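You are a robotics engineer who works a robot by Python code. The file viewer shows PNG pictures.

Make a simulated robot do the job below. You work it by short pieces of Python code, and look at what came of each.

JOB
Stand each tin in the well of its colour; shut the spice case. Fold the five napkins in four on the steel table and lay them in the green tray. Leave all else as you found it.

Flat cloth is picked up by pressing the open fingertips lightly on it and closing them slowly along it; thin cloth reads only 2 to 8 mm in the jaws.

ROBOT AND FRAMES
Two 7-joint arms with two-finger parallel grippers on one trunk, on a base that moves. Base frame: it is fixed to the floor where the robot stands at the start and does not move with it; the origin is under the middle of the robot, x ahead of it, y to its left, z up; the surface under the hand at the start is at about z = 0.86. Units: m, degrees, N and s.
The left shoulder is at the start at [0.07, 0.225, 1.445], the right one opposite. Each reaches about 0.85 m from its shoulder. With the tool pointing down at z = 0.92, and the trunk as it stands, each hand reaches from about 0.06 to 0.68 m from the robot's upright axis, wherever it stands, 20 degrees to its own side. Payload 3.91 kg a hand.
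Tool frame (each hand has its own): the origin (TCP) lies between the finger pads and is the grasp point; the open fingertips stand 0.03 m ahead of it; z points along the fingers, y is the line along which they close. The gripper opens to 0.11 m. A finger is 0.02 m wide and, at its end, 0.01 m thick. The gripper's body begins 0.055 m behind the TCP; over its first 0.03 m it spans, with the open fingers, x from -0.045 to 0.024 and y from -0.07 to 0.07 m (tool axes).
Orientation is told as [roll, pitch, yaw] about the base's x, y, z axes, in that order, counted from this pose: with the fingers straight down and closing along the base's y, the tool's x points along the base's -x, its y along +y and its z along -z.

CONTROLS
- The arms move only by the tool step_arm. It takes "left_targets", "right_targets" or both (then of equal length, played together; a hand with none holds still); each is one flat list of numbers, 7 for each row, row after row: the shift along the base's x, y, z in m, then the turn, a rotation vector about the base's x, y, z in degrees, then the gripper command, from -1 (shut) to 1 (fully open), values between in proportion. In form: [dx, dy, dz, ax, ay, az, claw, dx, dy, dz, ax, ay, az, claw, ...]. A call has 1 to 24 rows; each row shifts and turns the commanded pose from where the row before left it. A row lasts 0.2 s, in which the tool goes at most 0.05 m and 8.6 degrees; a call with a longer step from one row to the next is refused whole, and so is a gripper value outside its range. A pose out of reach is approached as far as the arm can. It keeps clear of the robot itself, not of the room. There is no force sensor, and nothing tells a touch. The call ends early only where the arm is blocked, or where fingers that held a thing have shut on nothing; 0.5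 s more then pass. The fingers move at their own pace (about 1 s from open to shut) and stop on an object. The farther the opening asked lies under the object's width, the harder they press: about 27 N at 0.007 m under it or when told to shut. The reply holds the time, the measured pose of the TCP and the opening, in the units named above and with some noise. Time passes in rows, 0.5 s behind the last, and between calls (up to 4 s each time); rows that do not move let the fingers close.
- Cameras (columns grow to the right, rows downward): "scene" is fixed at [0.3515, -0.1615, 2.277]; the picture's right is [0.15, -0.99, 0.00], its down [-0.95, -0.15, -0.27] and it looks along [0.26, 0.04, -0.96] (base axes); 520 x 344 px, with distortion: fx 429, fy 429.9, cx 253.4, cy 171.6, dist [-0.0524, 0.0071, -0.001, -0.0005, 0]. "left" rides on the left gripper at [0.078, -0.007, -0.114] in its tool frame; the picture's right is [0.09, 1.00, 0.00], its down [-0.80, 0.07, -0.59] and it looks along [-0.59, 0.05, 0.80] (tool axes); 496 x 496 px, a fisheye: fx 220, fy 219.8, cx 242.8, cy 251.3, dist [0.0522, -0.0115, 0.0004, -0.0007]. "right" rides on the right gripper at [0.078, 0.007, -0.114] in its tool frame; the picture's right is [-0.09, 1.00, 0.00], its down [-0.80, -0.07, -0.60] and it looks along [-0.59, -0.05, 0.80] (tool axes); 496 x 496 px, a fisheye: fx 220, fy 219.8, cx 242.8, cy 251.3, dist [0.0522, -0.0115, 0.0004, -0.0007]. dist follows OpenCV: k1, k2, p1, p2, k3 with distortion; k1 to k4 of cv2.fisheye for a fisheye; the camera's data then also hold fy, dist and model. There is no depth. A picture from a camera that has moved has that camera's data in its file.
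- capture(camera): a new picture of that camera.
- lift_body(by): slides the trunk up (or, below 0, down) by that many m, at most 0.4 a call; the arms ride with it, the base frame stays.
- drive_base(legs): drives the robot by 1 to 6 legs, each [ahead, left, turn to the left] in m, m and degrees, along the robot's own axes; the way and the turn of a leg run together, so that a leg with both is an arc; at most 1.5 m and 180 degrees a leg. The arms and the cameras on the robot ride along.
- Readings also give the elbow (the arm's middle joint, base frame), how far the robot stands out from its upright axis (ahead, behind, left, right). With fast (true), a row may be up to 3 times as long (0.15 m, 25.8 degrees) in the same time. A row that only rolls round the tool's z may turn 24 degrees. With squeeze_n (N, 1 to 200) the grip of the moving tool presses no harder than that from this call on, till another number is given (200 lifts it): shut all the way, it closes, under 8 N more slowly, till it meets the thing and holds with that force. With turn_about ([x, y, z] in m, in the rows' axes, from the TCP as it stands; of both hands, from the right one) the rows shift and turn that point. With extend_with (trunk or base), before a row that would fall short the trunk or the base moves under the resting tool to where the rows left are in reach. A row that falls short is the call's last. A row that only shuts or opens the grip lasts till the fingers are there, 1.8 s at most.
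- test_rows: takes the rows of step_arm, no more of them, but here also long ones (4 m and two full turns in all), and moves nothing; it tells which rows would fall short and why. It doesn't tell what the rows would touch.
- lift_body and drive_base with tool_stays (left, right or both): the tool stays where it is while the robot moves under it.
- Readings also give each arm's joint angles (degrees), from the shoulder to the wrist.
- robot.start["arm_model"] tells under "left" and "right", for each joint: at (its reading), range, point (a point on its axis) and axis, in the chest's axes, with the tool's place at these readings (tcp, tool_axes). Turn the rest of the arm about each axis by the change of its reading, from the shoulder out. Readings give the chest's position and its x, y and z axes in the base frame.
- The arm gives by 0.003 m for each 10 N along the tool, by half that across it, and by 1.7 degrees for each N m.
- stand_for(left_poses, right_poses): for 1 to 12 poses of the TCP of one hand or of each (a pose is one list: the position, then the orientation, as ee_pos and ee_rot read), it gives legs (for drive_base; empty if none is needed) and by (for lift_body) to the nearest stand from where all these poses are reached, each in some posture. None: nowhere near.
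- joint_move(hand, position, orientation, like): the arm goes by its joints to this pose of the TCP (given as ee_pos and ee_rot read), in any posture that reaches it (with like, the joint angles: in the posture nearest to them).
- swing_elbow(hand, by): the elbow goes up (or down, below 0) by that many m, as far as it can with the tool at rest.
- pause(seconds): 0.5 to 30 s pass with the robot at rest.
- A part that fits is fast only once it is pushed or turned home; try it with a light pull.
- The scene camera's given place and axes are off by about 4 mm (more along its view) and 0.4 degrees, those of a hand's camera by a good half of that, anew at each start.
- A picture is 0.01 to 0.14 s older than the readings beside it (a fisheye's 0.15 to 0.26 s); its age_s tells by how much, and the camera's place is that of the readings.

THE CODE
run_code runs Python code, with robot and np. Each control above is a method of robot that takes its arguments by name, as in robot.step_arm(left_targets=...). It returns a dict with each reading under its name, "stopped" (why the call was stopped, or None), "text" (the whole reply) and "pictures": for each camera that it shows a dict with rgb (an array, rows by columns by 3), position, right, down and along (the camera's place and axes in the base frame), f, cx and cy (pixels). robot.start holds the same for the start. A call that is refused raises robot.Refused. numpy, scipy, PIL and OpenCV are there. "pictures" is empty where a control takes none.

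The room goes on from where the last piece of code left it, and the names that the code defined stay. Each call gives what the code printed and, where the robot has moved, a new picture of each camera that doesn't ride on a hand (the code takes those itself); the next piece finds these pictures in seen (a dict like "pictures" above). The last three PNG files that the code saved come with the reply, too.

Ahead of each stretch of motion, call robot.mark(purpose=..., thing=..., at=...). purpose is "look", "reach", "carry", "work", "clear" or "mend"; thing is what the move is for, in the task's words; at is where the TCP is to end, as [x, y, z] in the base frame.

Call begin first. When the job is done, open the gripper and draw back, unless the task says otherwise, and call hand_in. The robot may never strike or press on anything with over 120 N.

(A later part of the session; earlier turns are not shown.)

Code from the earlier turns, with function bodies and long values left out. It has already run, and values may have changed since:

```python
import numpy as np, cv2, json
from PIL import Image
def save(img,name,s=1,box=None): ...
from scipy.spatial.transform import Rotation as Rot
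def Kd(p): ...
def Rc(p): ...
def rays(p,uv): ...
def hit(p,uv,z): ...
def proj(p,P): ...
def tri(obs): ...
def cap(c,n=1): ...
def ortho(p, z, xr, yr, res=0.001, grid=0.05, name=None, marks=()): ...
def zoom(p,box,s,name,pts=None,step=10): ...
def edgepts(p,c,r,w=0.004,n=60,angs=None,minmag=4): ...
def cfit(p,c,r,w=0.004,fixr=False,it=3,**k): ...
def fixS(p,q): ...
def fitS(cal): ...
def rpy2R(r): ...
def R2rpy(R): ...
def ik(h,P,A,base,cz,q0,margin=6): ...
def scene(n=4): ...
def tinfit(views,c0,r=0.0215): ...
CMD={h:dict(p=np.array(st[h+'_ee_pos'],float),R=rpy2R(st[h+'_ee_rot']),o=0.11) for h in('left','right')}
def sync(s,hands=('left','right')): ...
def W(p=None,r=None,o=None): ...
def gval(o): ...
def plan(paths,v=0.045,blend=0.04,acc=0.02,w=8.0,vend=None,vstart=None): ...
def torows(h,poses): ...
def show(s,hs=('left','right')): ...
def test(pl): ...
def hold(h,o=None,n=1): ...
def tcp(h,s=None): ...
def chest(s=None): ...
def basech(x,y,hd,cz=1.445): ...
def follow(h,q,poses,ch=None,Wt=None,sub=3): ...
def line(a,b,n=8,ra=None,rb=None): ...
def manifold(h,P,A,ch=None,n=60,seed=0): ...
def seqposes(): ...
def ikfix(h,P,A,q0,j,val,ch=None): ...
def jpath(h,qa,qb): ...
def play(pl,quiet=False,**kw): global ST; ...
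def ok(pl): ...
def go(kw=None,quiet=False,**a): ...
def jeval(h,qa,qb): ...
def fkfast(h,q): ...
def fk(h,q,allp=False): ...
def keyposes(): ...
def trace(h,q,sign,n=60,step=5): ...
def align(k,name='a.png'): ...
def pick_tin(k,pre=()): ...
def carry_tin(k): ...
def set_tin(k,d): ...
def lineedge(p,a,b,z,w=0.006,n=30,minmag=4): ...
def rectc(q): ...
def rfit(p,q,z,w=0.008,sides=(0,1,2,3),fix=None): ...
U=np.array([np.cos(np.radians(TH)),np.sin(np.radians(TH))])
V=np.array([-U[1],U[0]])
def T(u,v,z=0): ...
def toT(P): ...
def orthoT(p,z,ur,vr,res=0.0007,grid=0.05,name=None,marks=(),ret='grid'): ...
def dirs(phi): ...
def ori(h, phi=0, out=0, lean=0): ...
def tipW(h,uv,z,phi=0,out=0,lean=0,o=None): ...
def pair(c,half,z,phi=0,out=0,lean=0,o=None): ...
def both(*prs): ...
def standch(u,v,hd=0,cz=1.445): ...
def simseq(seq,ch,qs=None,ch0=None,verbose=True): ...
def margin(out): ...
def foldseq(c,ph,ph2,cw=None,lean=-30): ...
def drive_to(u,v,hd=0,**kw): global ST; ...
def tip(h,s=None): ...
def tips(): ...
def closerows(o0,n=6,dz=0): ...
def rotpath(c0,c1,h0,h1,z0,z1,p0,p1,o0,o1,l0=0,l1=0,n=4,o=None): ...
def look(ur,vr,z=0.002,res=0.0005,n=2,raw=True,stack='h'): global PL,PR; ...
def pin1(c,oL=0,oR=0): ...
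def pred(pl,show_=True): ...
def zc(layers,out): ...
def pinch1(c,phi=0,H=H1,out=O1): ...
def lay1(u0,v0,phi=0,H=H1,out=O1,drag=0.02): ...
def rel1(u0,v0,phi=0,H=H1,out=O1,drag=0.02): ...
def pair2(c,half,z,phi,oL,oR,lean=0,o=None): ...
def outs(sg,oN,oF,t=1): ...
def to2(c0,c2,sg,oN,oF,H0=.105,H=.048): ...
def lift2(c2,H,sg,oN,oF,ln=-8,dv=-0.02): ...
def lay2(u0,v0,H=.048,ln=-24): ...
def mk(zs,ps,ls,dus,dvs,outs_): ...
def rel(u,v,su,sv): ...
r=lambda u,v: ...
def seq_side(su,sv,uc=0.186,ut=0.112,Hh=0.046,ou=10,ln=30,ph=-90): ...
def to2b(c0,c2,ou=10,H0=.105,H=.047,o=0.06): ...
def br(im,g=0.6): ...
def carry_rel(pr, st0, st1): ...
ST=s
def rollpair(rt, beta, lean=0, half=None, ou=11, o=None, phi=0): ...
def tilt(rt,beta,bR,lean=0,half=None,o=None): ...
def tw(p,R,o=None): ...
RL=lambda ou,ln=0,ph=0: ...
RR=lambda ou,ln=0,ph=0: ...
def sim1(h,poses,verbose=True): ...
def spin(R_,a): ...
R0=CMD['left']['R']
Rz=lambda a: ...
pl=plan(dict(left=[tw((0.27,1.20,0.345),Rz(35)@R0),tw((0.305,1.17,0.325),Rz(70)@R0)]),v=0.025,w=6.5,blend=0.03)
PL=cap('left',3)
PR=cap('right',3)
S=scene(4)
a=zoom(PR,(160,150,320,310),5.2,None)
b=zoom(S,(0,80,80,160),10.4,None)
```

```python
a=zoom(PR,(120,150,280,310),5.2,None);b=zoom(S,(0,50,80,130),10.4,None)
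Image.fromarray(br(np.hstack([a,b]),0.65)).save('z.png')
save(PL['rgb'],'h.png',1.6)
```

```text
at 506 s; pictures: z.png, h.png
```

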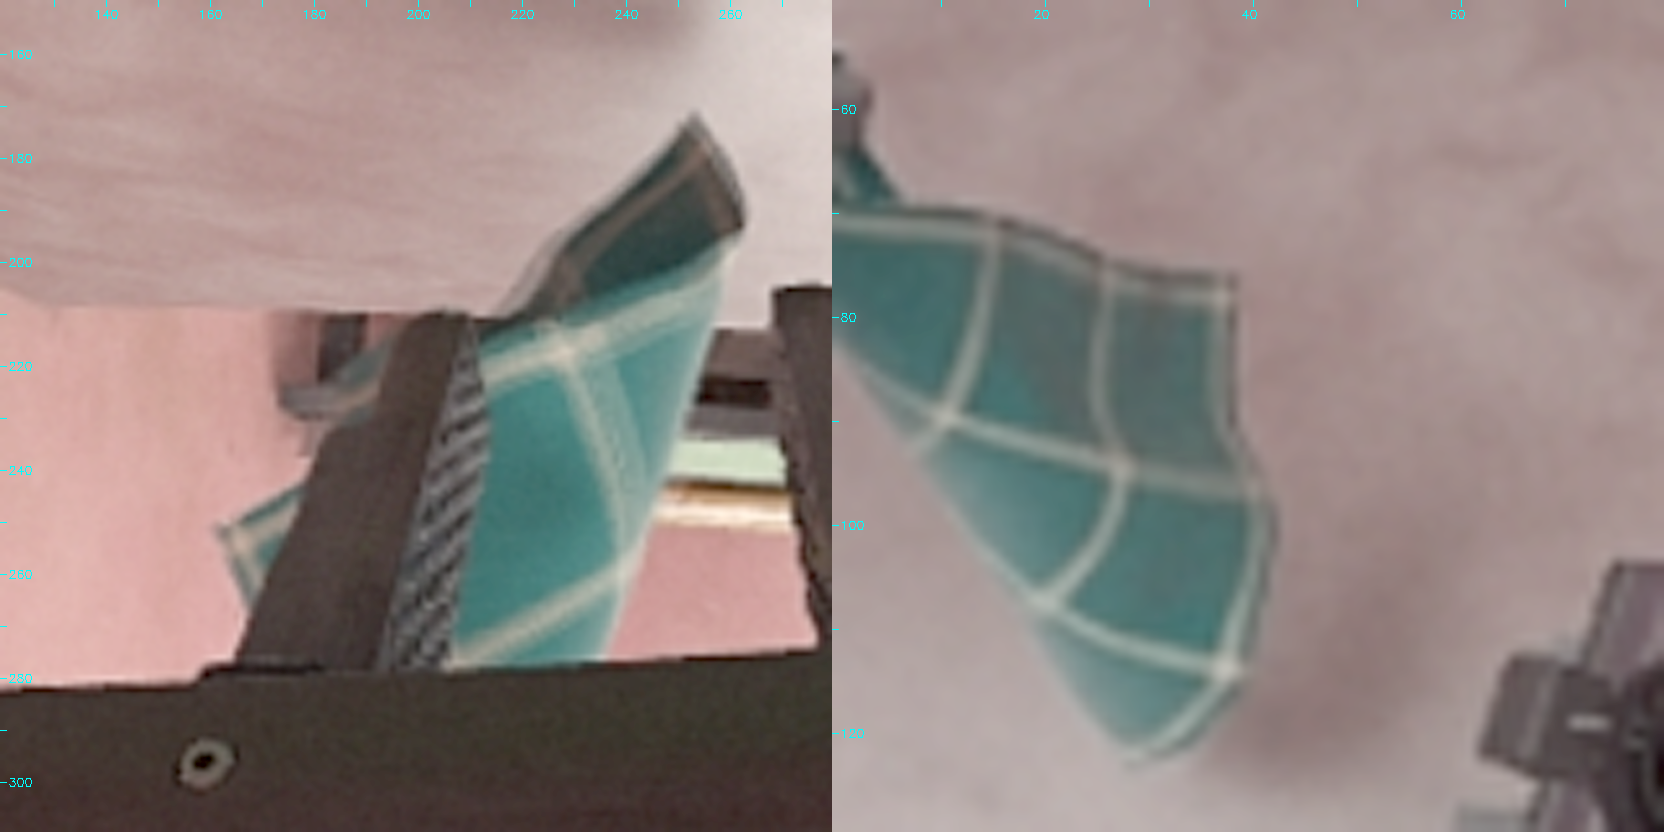

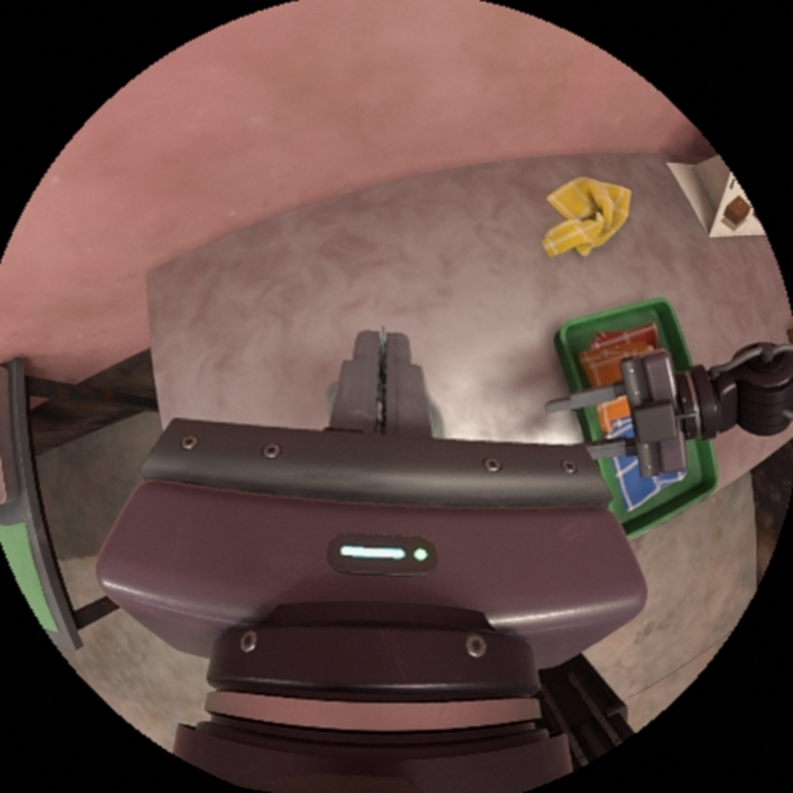

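```python
C,res=tri([(PR,(161,251)),(S,(38.5,75.5))]);C=toT(C);print(C.round(4),res)
M,res=tri([(PR,(228,217)),(S,(37.5,113.7))]);M=toT(M);print('mid hem',M.round(4),res)
N_,res=tri([(PR,(240,259)),(S,(20,107))]);N_=toT(N_);print('cross',N_.round(4),res)
B,res=tri([(PR,(253,171)),(S,(40,104))]);print('bottom?',toT(B).round(4),res)
tl=tip('left');print(tl,np.linalg.norm(C-tl))
n=np.cross(M-C,tl-C);n/=np.linalg.norm(n);print('normal',n.round(2), 'hem dir',((M-C)/np.linalg.norm(M-C)).round(2),'edge dir',((tl-C)/np.linalg.norm(tl-C)).round(2))
```

```text
[0.3507 1.1536 0.1523] [array([-0.8, -0. ]), array([-0.2,  0.2])]
mid hem [0.2457 1.1345 0.1019] [array([ 5.9, -0.8]), array([ 0.8, -2.1])]
cross [0.2335 1.1665 0.1546] [array([ 2. , -0.3]), array([ 0.3, -0.8])]
bottom? [0.2576 1.17   0.0355] [array([-21.3,   7.5]), array([-0.8,  9.6])]
[0.3064 1.1692 0.3236] 0.1775939736770323
normal [-0.12  0.99 -0.12] hem dir [-0.89 -0.16 -0.43] edge dir [-0.25  0.09  0.96]
at 506 s; pictures: none, as the robot has not moved
```

```python
pl=plan(dict(left=[tw((0.27,1.165,0.32),Rz(30)@R0),tw((0.235,1.155,0.312),Rz(-10)@R0)]),v=0.025,w=7,blend=0.03)
Q=follow('left',ST['left_joint angles'],pl['left'],sub=1);print(Q[-1].round(0),ok(pl))
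if abs(Q[:,6]).max()<169:
    play(pl,True);tips();print(ST['left_joint angles'])
```

```text
[  92.   63. -101.  106.  -52.   30. -142.] True
tips {'left': ([0.2366, 1.1543, 0.312], 0.0018), 'right': ([0.2253, 1.0196, 0.1302], 0.0398)}
[93.6, 63.1, -102.2, 107.0, -51.1, 30.1, -141.1]
at 509 s; pictures: scene
```

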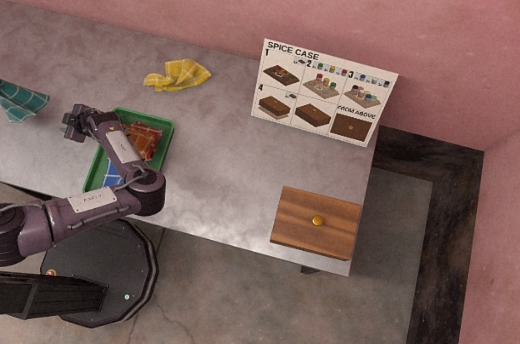

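```python
PR=cap('right',3);S=scene(4)
a=zoom(PR,(160,130,320,290),5.2,None);b=zoom(S,(0,70,80,150),10.4,None)
Image.fromarray(br(np.hstack([a,b]),0.65)).save('z.png')
```

```text
at 511 s; pictures: z.png
```

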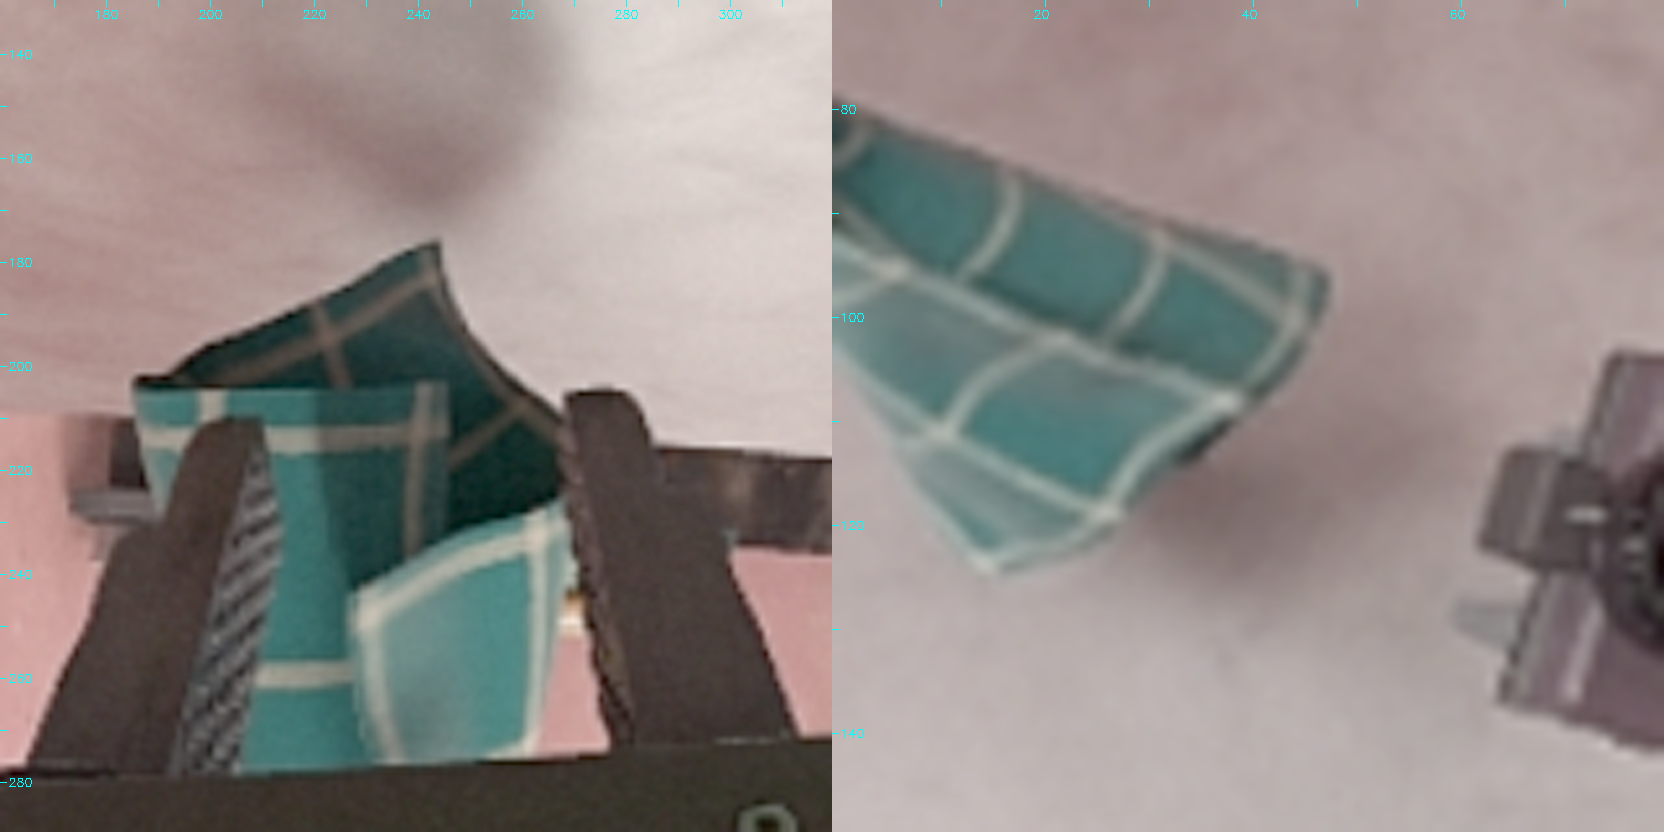

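```python
A_,res=tri([(PR,(226.5,244)),(S,(39.5,108.3))]);A_=toT(A_);print('A',A_.round(4),res)
Aq,res=tri([(PR,(263,233)),(S,(25.7,119))]);Aq=toT(Aq);print('Aq',Aq.round(4),res)
Au,res=tri([(PR,(261,275)),(S,(10.5,111.3))]);Au=toT(Au);print('Au',Au.round(4),res)
B_,res=tri([(PR,(245.5,203)),(S,(34,114))]);B_=toT(B_);print('B',B_.round(4),res)
F_,res=tri([(PR,(185.5,202)),(S,(47.5,96))]);F_=toT(F_);print('F',F_.round(4),res)
n=np.cross(Aq-A_,Au-A_);n/=np.linalg.norm(n);print(n.round(2),np.linalg.norm(Aq-A_),np.linalg.norm(Au-Aq))
```

```text
A [0.2481 1.1114 0.14  ] [array([ 0.9, -0.1]), array([ 0.1, -0.3])]
Aq [0.2063 1.1552 0.1181] [array([ 0.3, -0.1]), array([ 0. , -0.1])]
Au [0.2042 1.1762 0.1757] [array([ 0.7, -0.1]), array([ 0.1, -0.3])]
B [0.237  1.1606 0.0768] [array([-2.4,  0.5]), array([-0.2,  1. ])]
F [0.313  1.1371 0.0842] [array([ 0.3, -0. ]), array([ 0.1, -0.1])]
[ 0.76  0.62 -0.2 ] 0.06446651576324848 0.06132380927981675
at 511 s; pictures: none, as the robot has not moved
```

```python
Rr=RR(62,0,28);zr=Rr[:,2];xr=Rr[:,0];tv=lambda d:np.r_[d[:2]@U,d[:2]@V,d[2]]
zt=tv(zr);xt=tv(xr);print(zt.round(2),xt.round(2),tv(Rr[:,1]).round(2))
goal=A_+0.021*zt-0.009*xt;pre=goal-0.045*zt
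pl=plan(dict(right=[tw(pre,Rr,0.036)]),v=0.03);p2=plan(dict(right=[tw(pre,Rr,0.036),tw(goal,Rr,0.036)]),v=0.03);good=ok(p2);print(good,pred(p2))
if good:
    robot.mark(purpose='mend',thing='teal napkin (take the neighbouring corner)',at=[float(x) for x in tw(goal,Rr)['p']])
    play(pl,True);tips()
    PR=cap('right',4);zoom(PR,(170,140,310,280),6,'z.png',pts=proj(PR,np.array([T(*A_),T(*goal)])))
```

```text
[-0.41  0.78 -0.47] [ 0.22 -0.41 -0.88] [-0.88 -0.47  0.  ]
  pred right min [  54.    5. -104.   42.  -47.   14.   17.] max [ 67.  42. -88.  89. -32.  57.  31.]
True 36.79223829702509
tips {'left': ([0.2362, 1.1542, 0.3116], 0.0018), 'right': ([0.2574, 1.0961, 0.1595], 0.0367)}
at 514 s; pictures: scene, z.png
```

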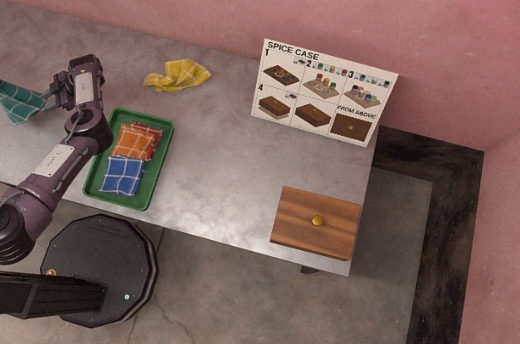

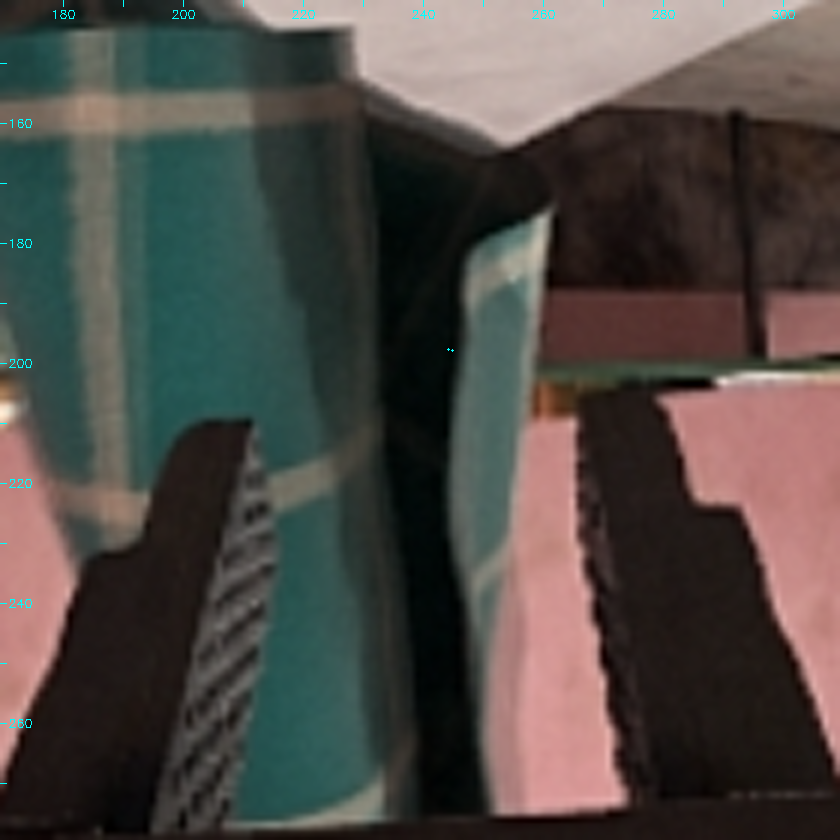

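```python
yt=tv(Rr[:,1]);goal2=goal+0.005*yt
go(right=[tw(goal2,Rr,0.03)],v=0.018,quiet=True)
PR=cap('right',3);a=zoom(PR,(190,160,290,260),8,None)
play({'right':hold('right',0.016,1)+hold('right',0.0,1)},True,squeeze_n=25);tips()
PR=cap('right',3);b=zoom(PR,(190,160,290,260),8,None)
Image.fromarray(br(np.hstack([a,b]),0.65)).save('z.png')
```

```text
tips {'left': ([0.2367, 1.1551, 0.3112], 0.0018), 'right': ([0.2337, 1.1298, 0.1384], 0.0018)}
at 517 s; pictures: scene, z.png
```

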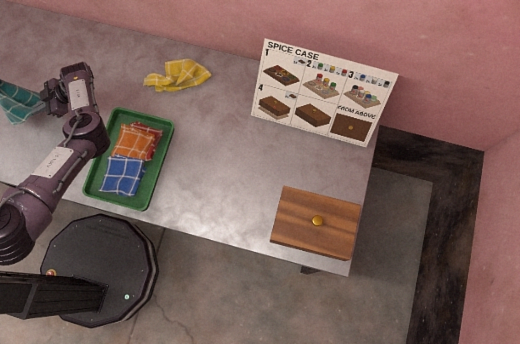

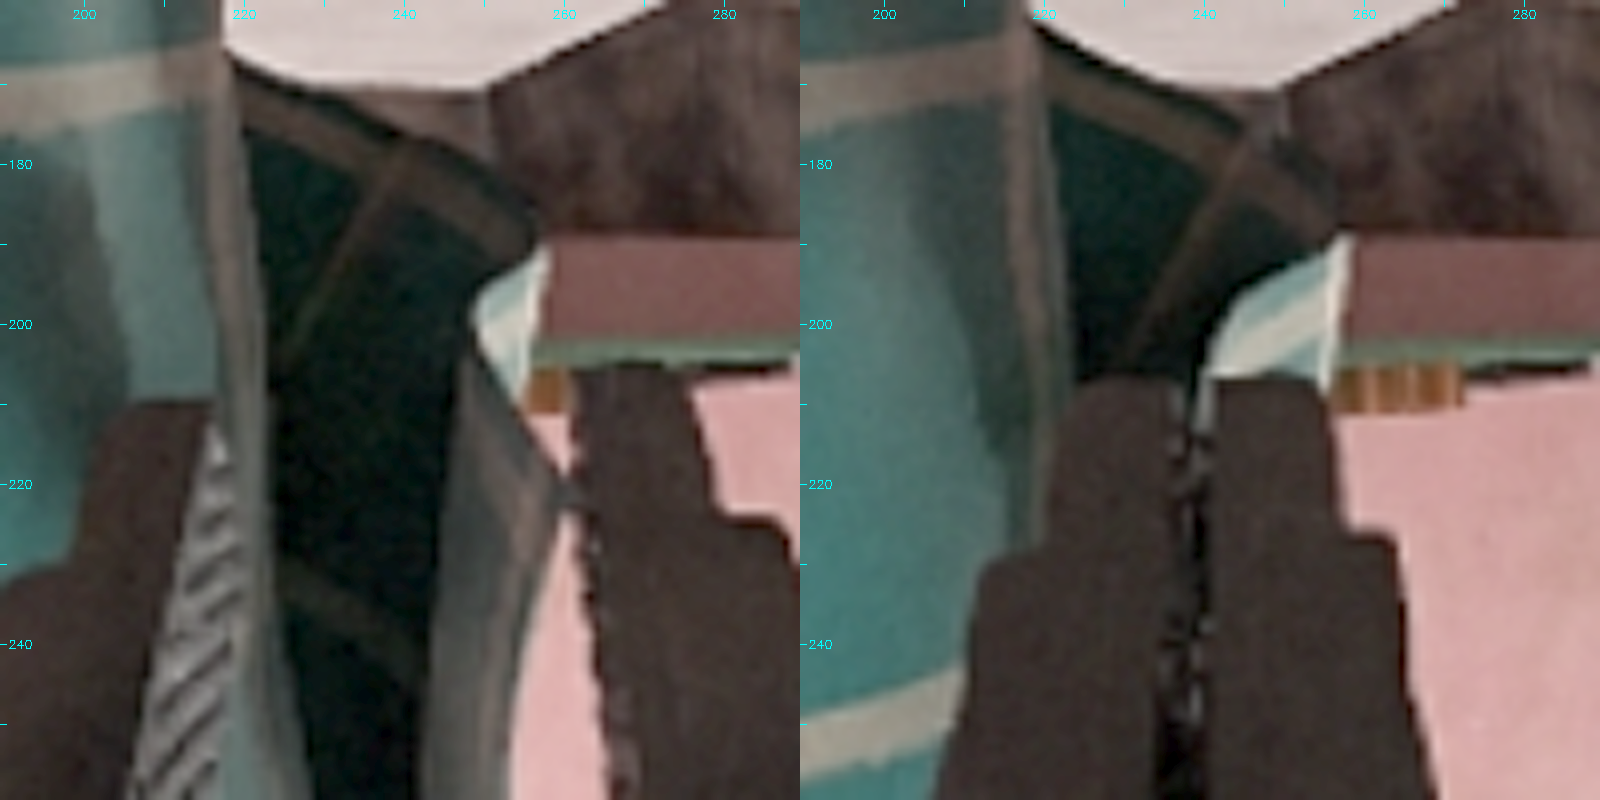

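```python
Rl0=CMD['left']['R'];Rl1=RL(35,-10,0);Rr1=RR(35,-10,0)
base0=spin(Rl0,-180)
from scipy.spatial.transform import Slerp
sl=Slerp([0,1],Rot.from_matrix([base0,Rl1]));sr=Slerp([0,1],Rot.from_matrix([CMD['right']['R'],Rr1]))
l0=np.array([0.2367,1.155,0.312]);l1=np.array([0.33,1.20,0.285]);r0=np.array([0.234,1.13,0.1385]);r1=np.array([0.33,1.00,0.285])
Lp=[];Rp=[]
for t in np.linspace(0,1,9)[1:]:
    Lp.append(tw(l0+(l1-l0)*np.array([t,min(1,1.6*t),t]),spin(sl(t).as_matrix(),180*(1-t))))
    Rp.append(tw(r0+(r1-r0)*np.array([t,min(1,1.25*t),t**1.5]),sr(t).as_matrix()))
pl=plan(dict(left=Lp,right=Rp),v=0.03,w=8,blend=0.015);good=ok(pl);print(len(pl['left']),good,pred(pl))
print([round(float(np.linalg.norm((a[0]+0.03*a[1][:,2])-(b[0]+0.03*b[1][:,2]))),3) for a,b in zip(pl['left'],pl['right'])])
```

```text
pred left min [  77.   56. -102.   89.  -61.   18. -137.] max [ 93.  63. -82. 106. -51.  30.  32.]
  pred right min [  65.    8. -101.   46.  -56.    7.   18.] max [ 78.  40. -84.  91. -46.  51.  48.]
25 True 23.01957591736665
[0.175, 0.173, 0.173, 0.172, 0.171, 0.17, 0.17, 0.17, 0.171, 0.173, 0.175, 0.178, 0.181, 0.185, 0.189, 0.193, 0.196, 0.199, 0.2, 0.201, 0.202, 0.201, 0.2, 0.2, 0.2]
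at 517 s; pictures: scene
```

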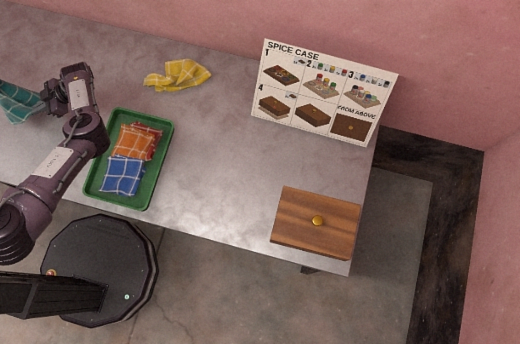

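```python
robot.mark(purpose='mend',thing='teal napkin (spread it flat)',at=[float(x) for x in T(0.07,1.21,0.04)])
play(pl,True);tips();print(ST['left_joint angles'],ST['right_joint angles'])
```

```text
tips {'left': ([0.3315, 1.1989, 0.2844], 0.0018), 'right': ([0.3299, 1.0009, 0.2852], 0.0016)}
[76.6, 56.9, -80.9, 90.4, -60.8, 17.6, 31.9] [78.9, 40.0, -84.7, 92.8, -55.3, 6.2, 48.6]
at 523 s; pictures: scene
```

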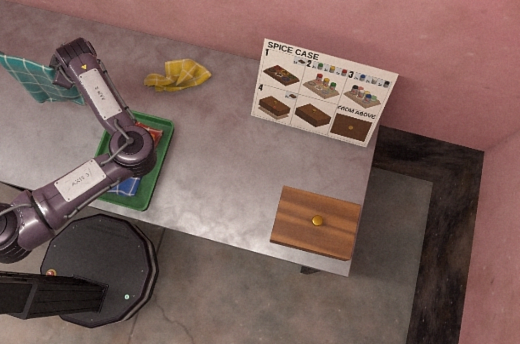

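```python
PL=cap('left',2);PR=cap('right',2);S=scene(3)
a=zoom(PL,(130,40,370,280),3.4,None);b=zoom(PR,(120,40,360,280),3.4,None)
Image.fromarray(br(np.hstack([a,b]),0.7)).save('z.png');zoom(S,(0,40,130,160),7,'s.png')
```

```text
at 524 s; pictures: z.png, s.png
```

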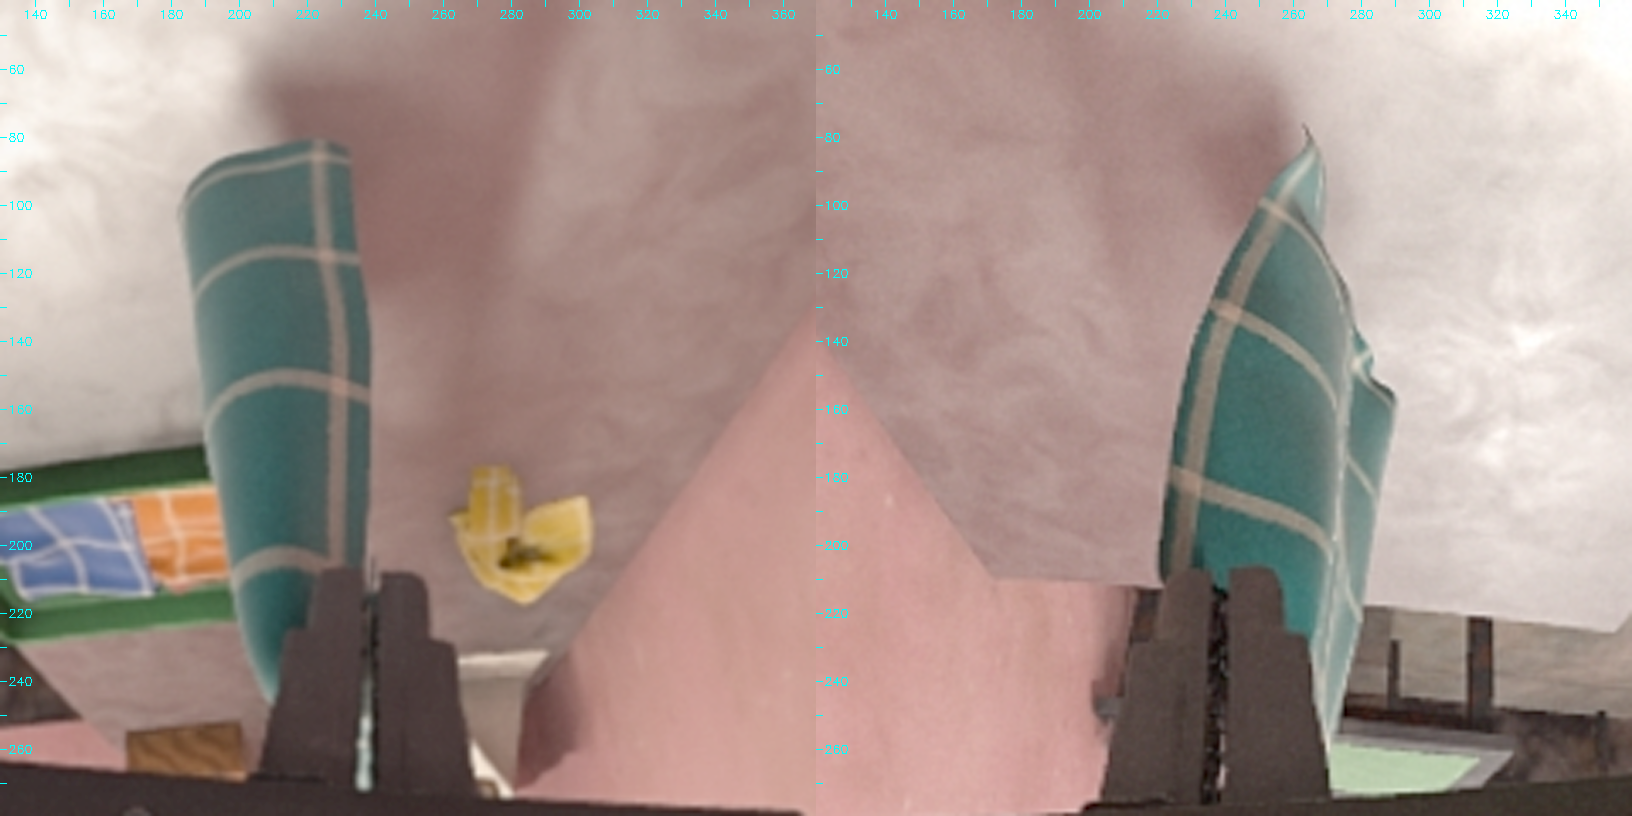

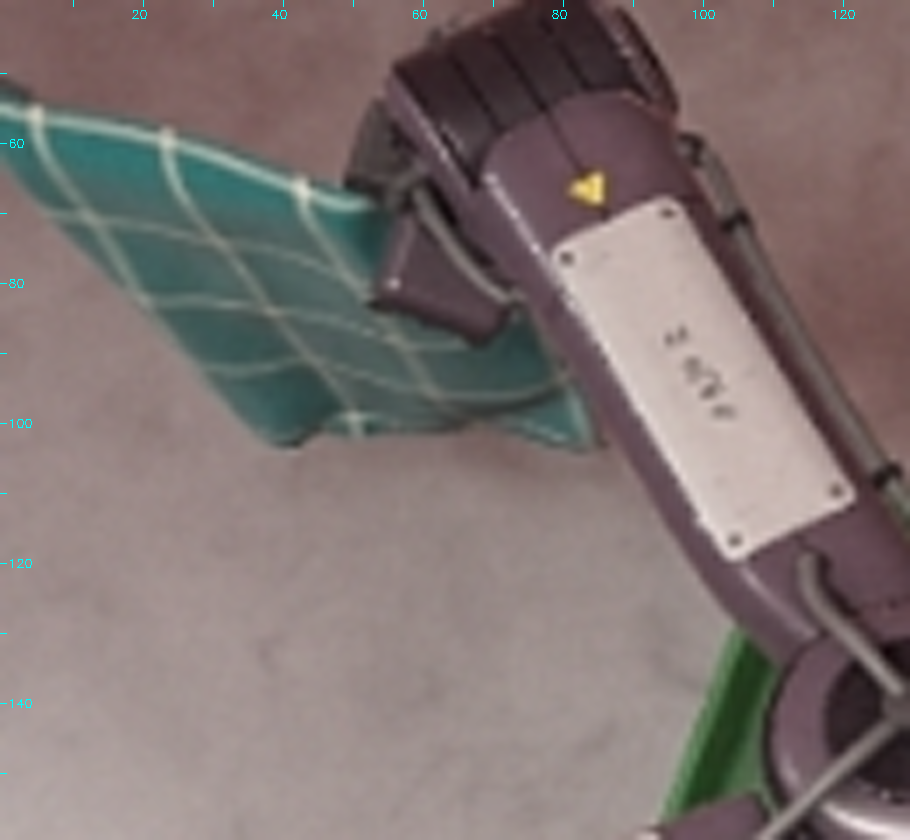

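```python
vl=1.105
pl=plan(both(pair((0.36,vl),0.115,0.272,0,3,-24)),v=0.025,w=6);good=ok(pl);m=pred(pl);print(good,m)
if good and m>-2:
    play(pl,True);tips();print(ST['left_joint angles'],ST['right_joint angles'])
```

```text
pred left min [ 78.  48. -88.  91. -68. -21.  33.] max [ 83.  56. -82.  98. -61.  13.  44.]
  pred right min [ 80.  21. -95.  87. -72. -22.  49.] max [ 89.  38. -86.  92. -57.   3.  63.]
True 12.394855756285239
tips {'left': ([0.3616, 1.2184, 0.2717], 0.0018), 'right': ([0.3606, 0.9919, 0.2733], 0.0016)}
[82.9, 48.1, -87.2, 98.7, -69.2, -21.0, 45.1] [89.2, 21.7, -94.9, 89.2, -71.7, -21.6, 64.4]
at 526 s; pictures: scene
```

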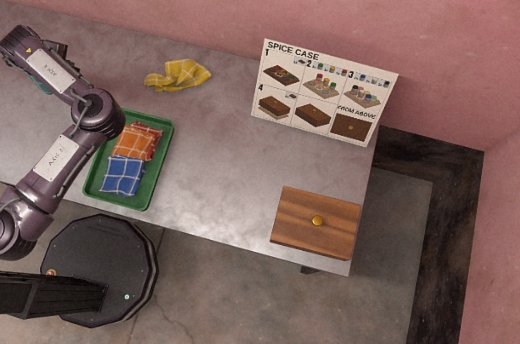

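```python
PL=cap('left',2);PR=cap('right',2);S=scene(3)
a=zoom(PL,(110,60,350,300),3.4,None);b=zoom(PR,(130,60,370,300),3.4,None)
Image.fromarray(br(np.hstack([a,b]),0.7)).save('z.png');zoom(S,(0,30,130,150),7,'s.png')
```

```text
at 527 s; pictures: z.png, s.png
```

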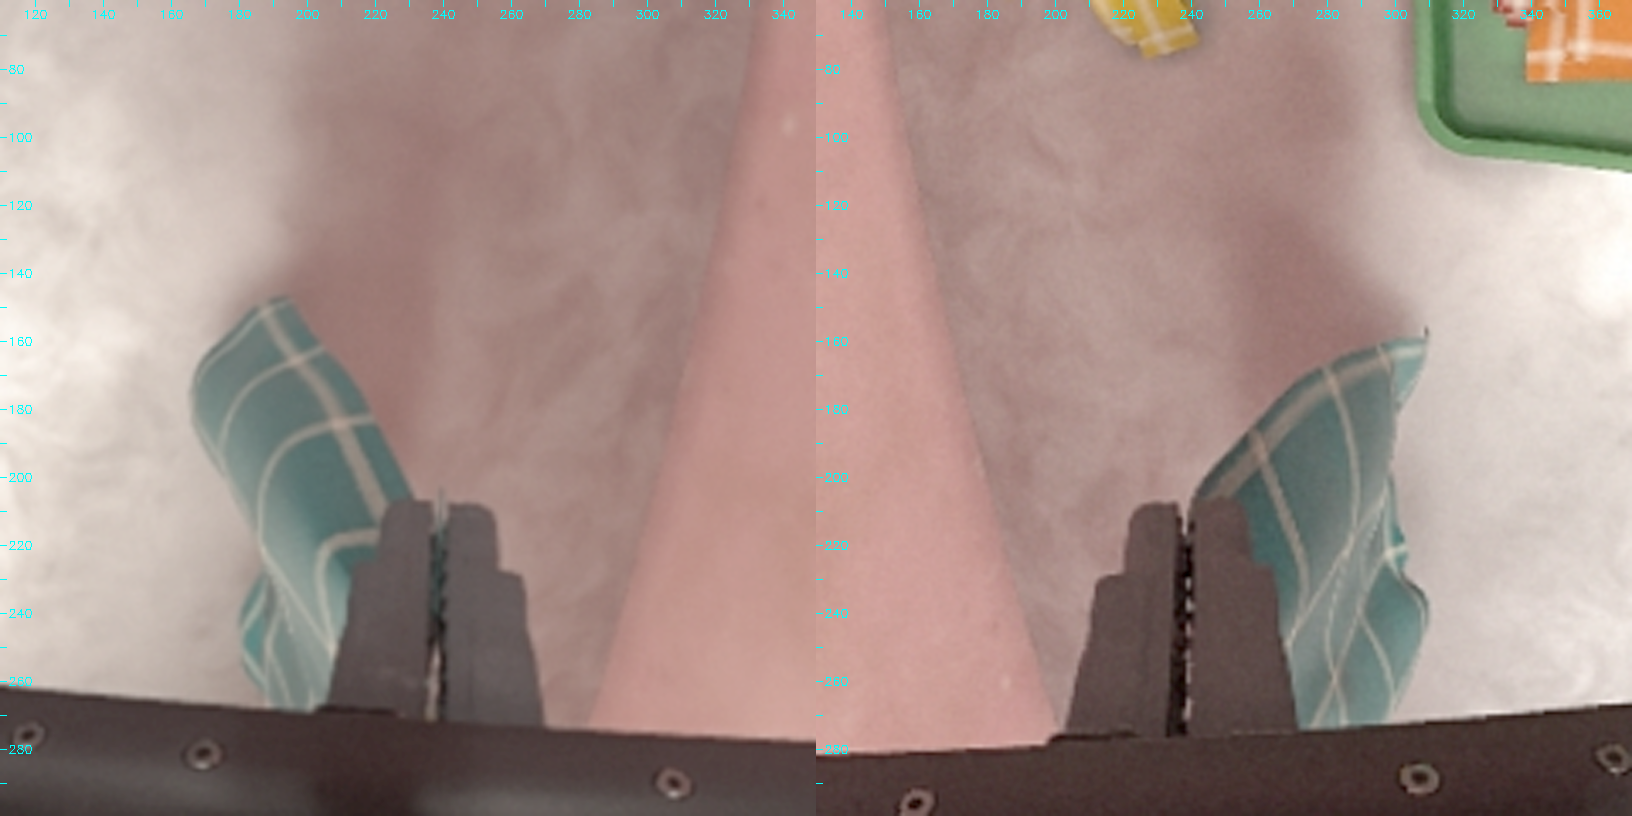

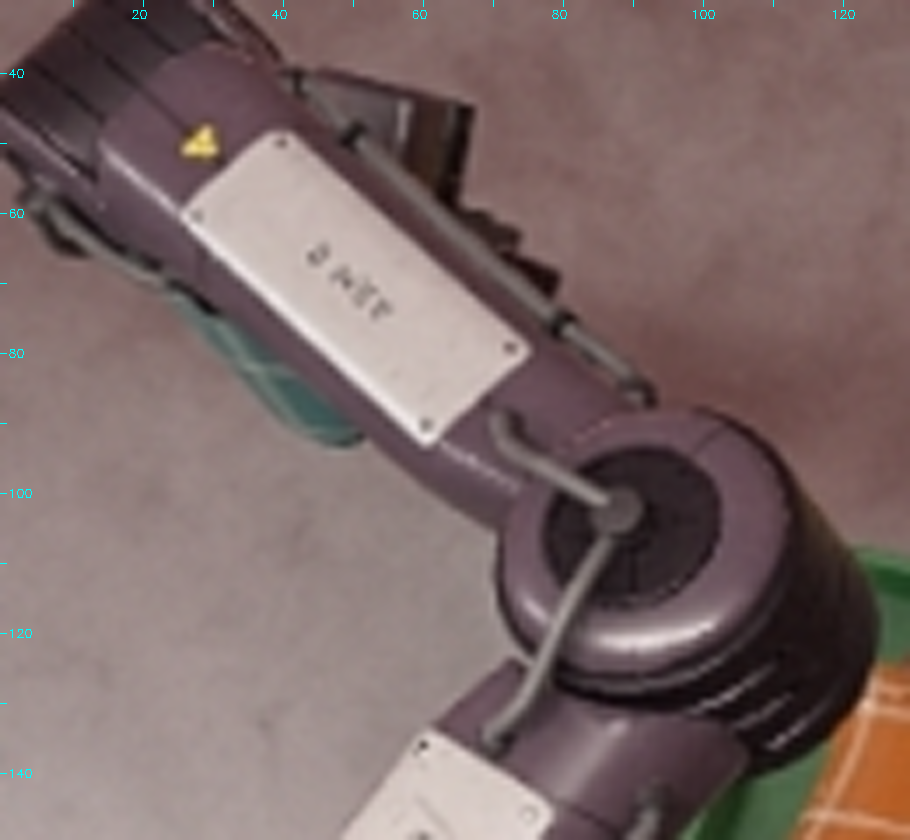

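```python
Hs=0.1132
pl=plan(both(pair((0.37,vl),Hs,.252,0,3,-24),pair((0.29,vl),Hs,.215,0,3,-24),pair((0.18,vl),Hs,.115,0,3,-26),pair((0.075,vl),Hs,.016,0,3,-26)),v=0.026,blend=0.02)
good=ok(pl);print(good,pred(pl))
if good:
    play(pl,True);tips();print(ST['left_joint angles'],ST['right_joint angles'])
    look((0.02,0.38),(0.92,1.28),z=0.003)
    S=scene(4);orthoT(S,0.003,(0.02,0.38),(0.92,1.28),0.0005,name='s.png')
```

```text
pred left min [  48.   47. -124.   95.  -67.  -51.    6.] max [ 82.  63. -88. 121.  14. -21.  47.]
  pred right min [  61.   15. -128.   85.  -69.  -63.   62.] max [ 88.  24. -96. 109. -39. -22.  78.]
True 14.782743773093216
tips {'left': ([0.0758, 1.2177, 0.0163], 0.0018), 'right': ([0.0744, 0.9933, 0.0171], 0.0016)}
[47.8, 57.7, -124.2, 115.0, 13.9, -51.2, 6.4] [60.7, 15.5, -128.0, 104.5, -38.6, -63.6, 75.1]
at 531 s; pictures: scene, o.png, h.png, s.png
```

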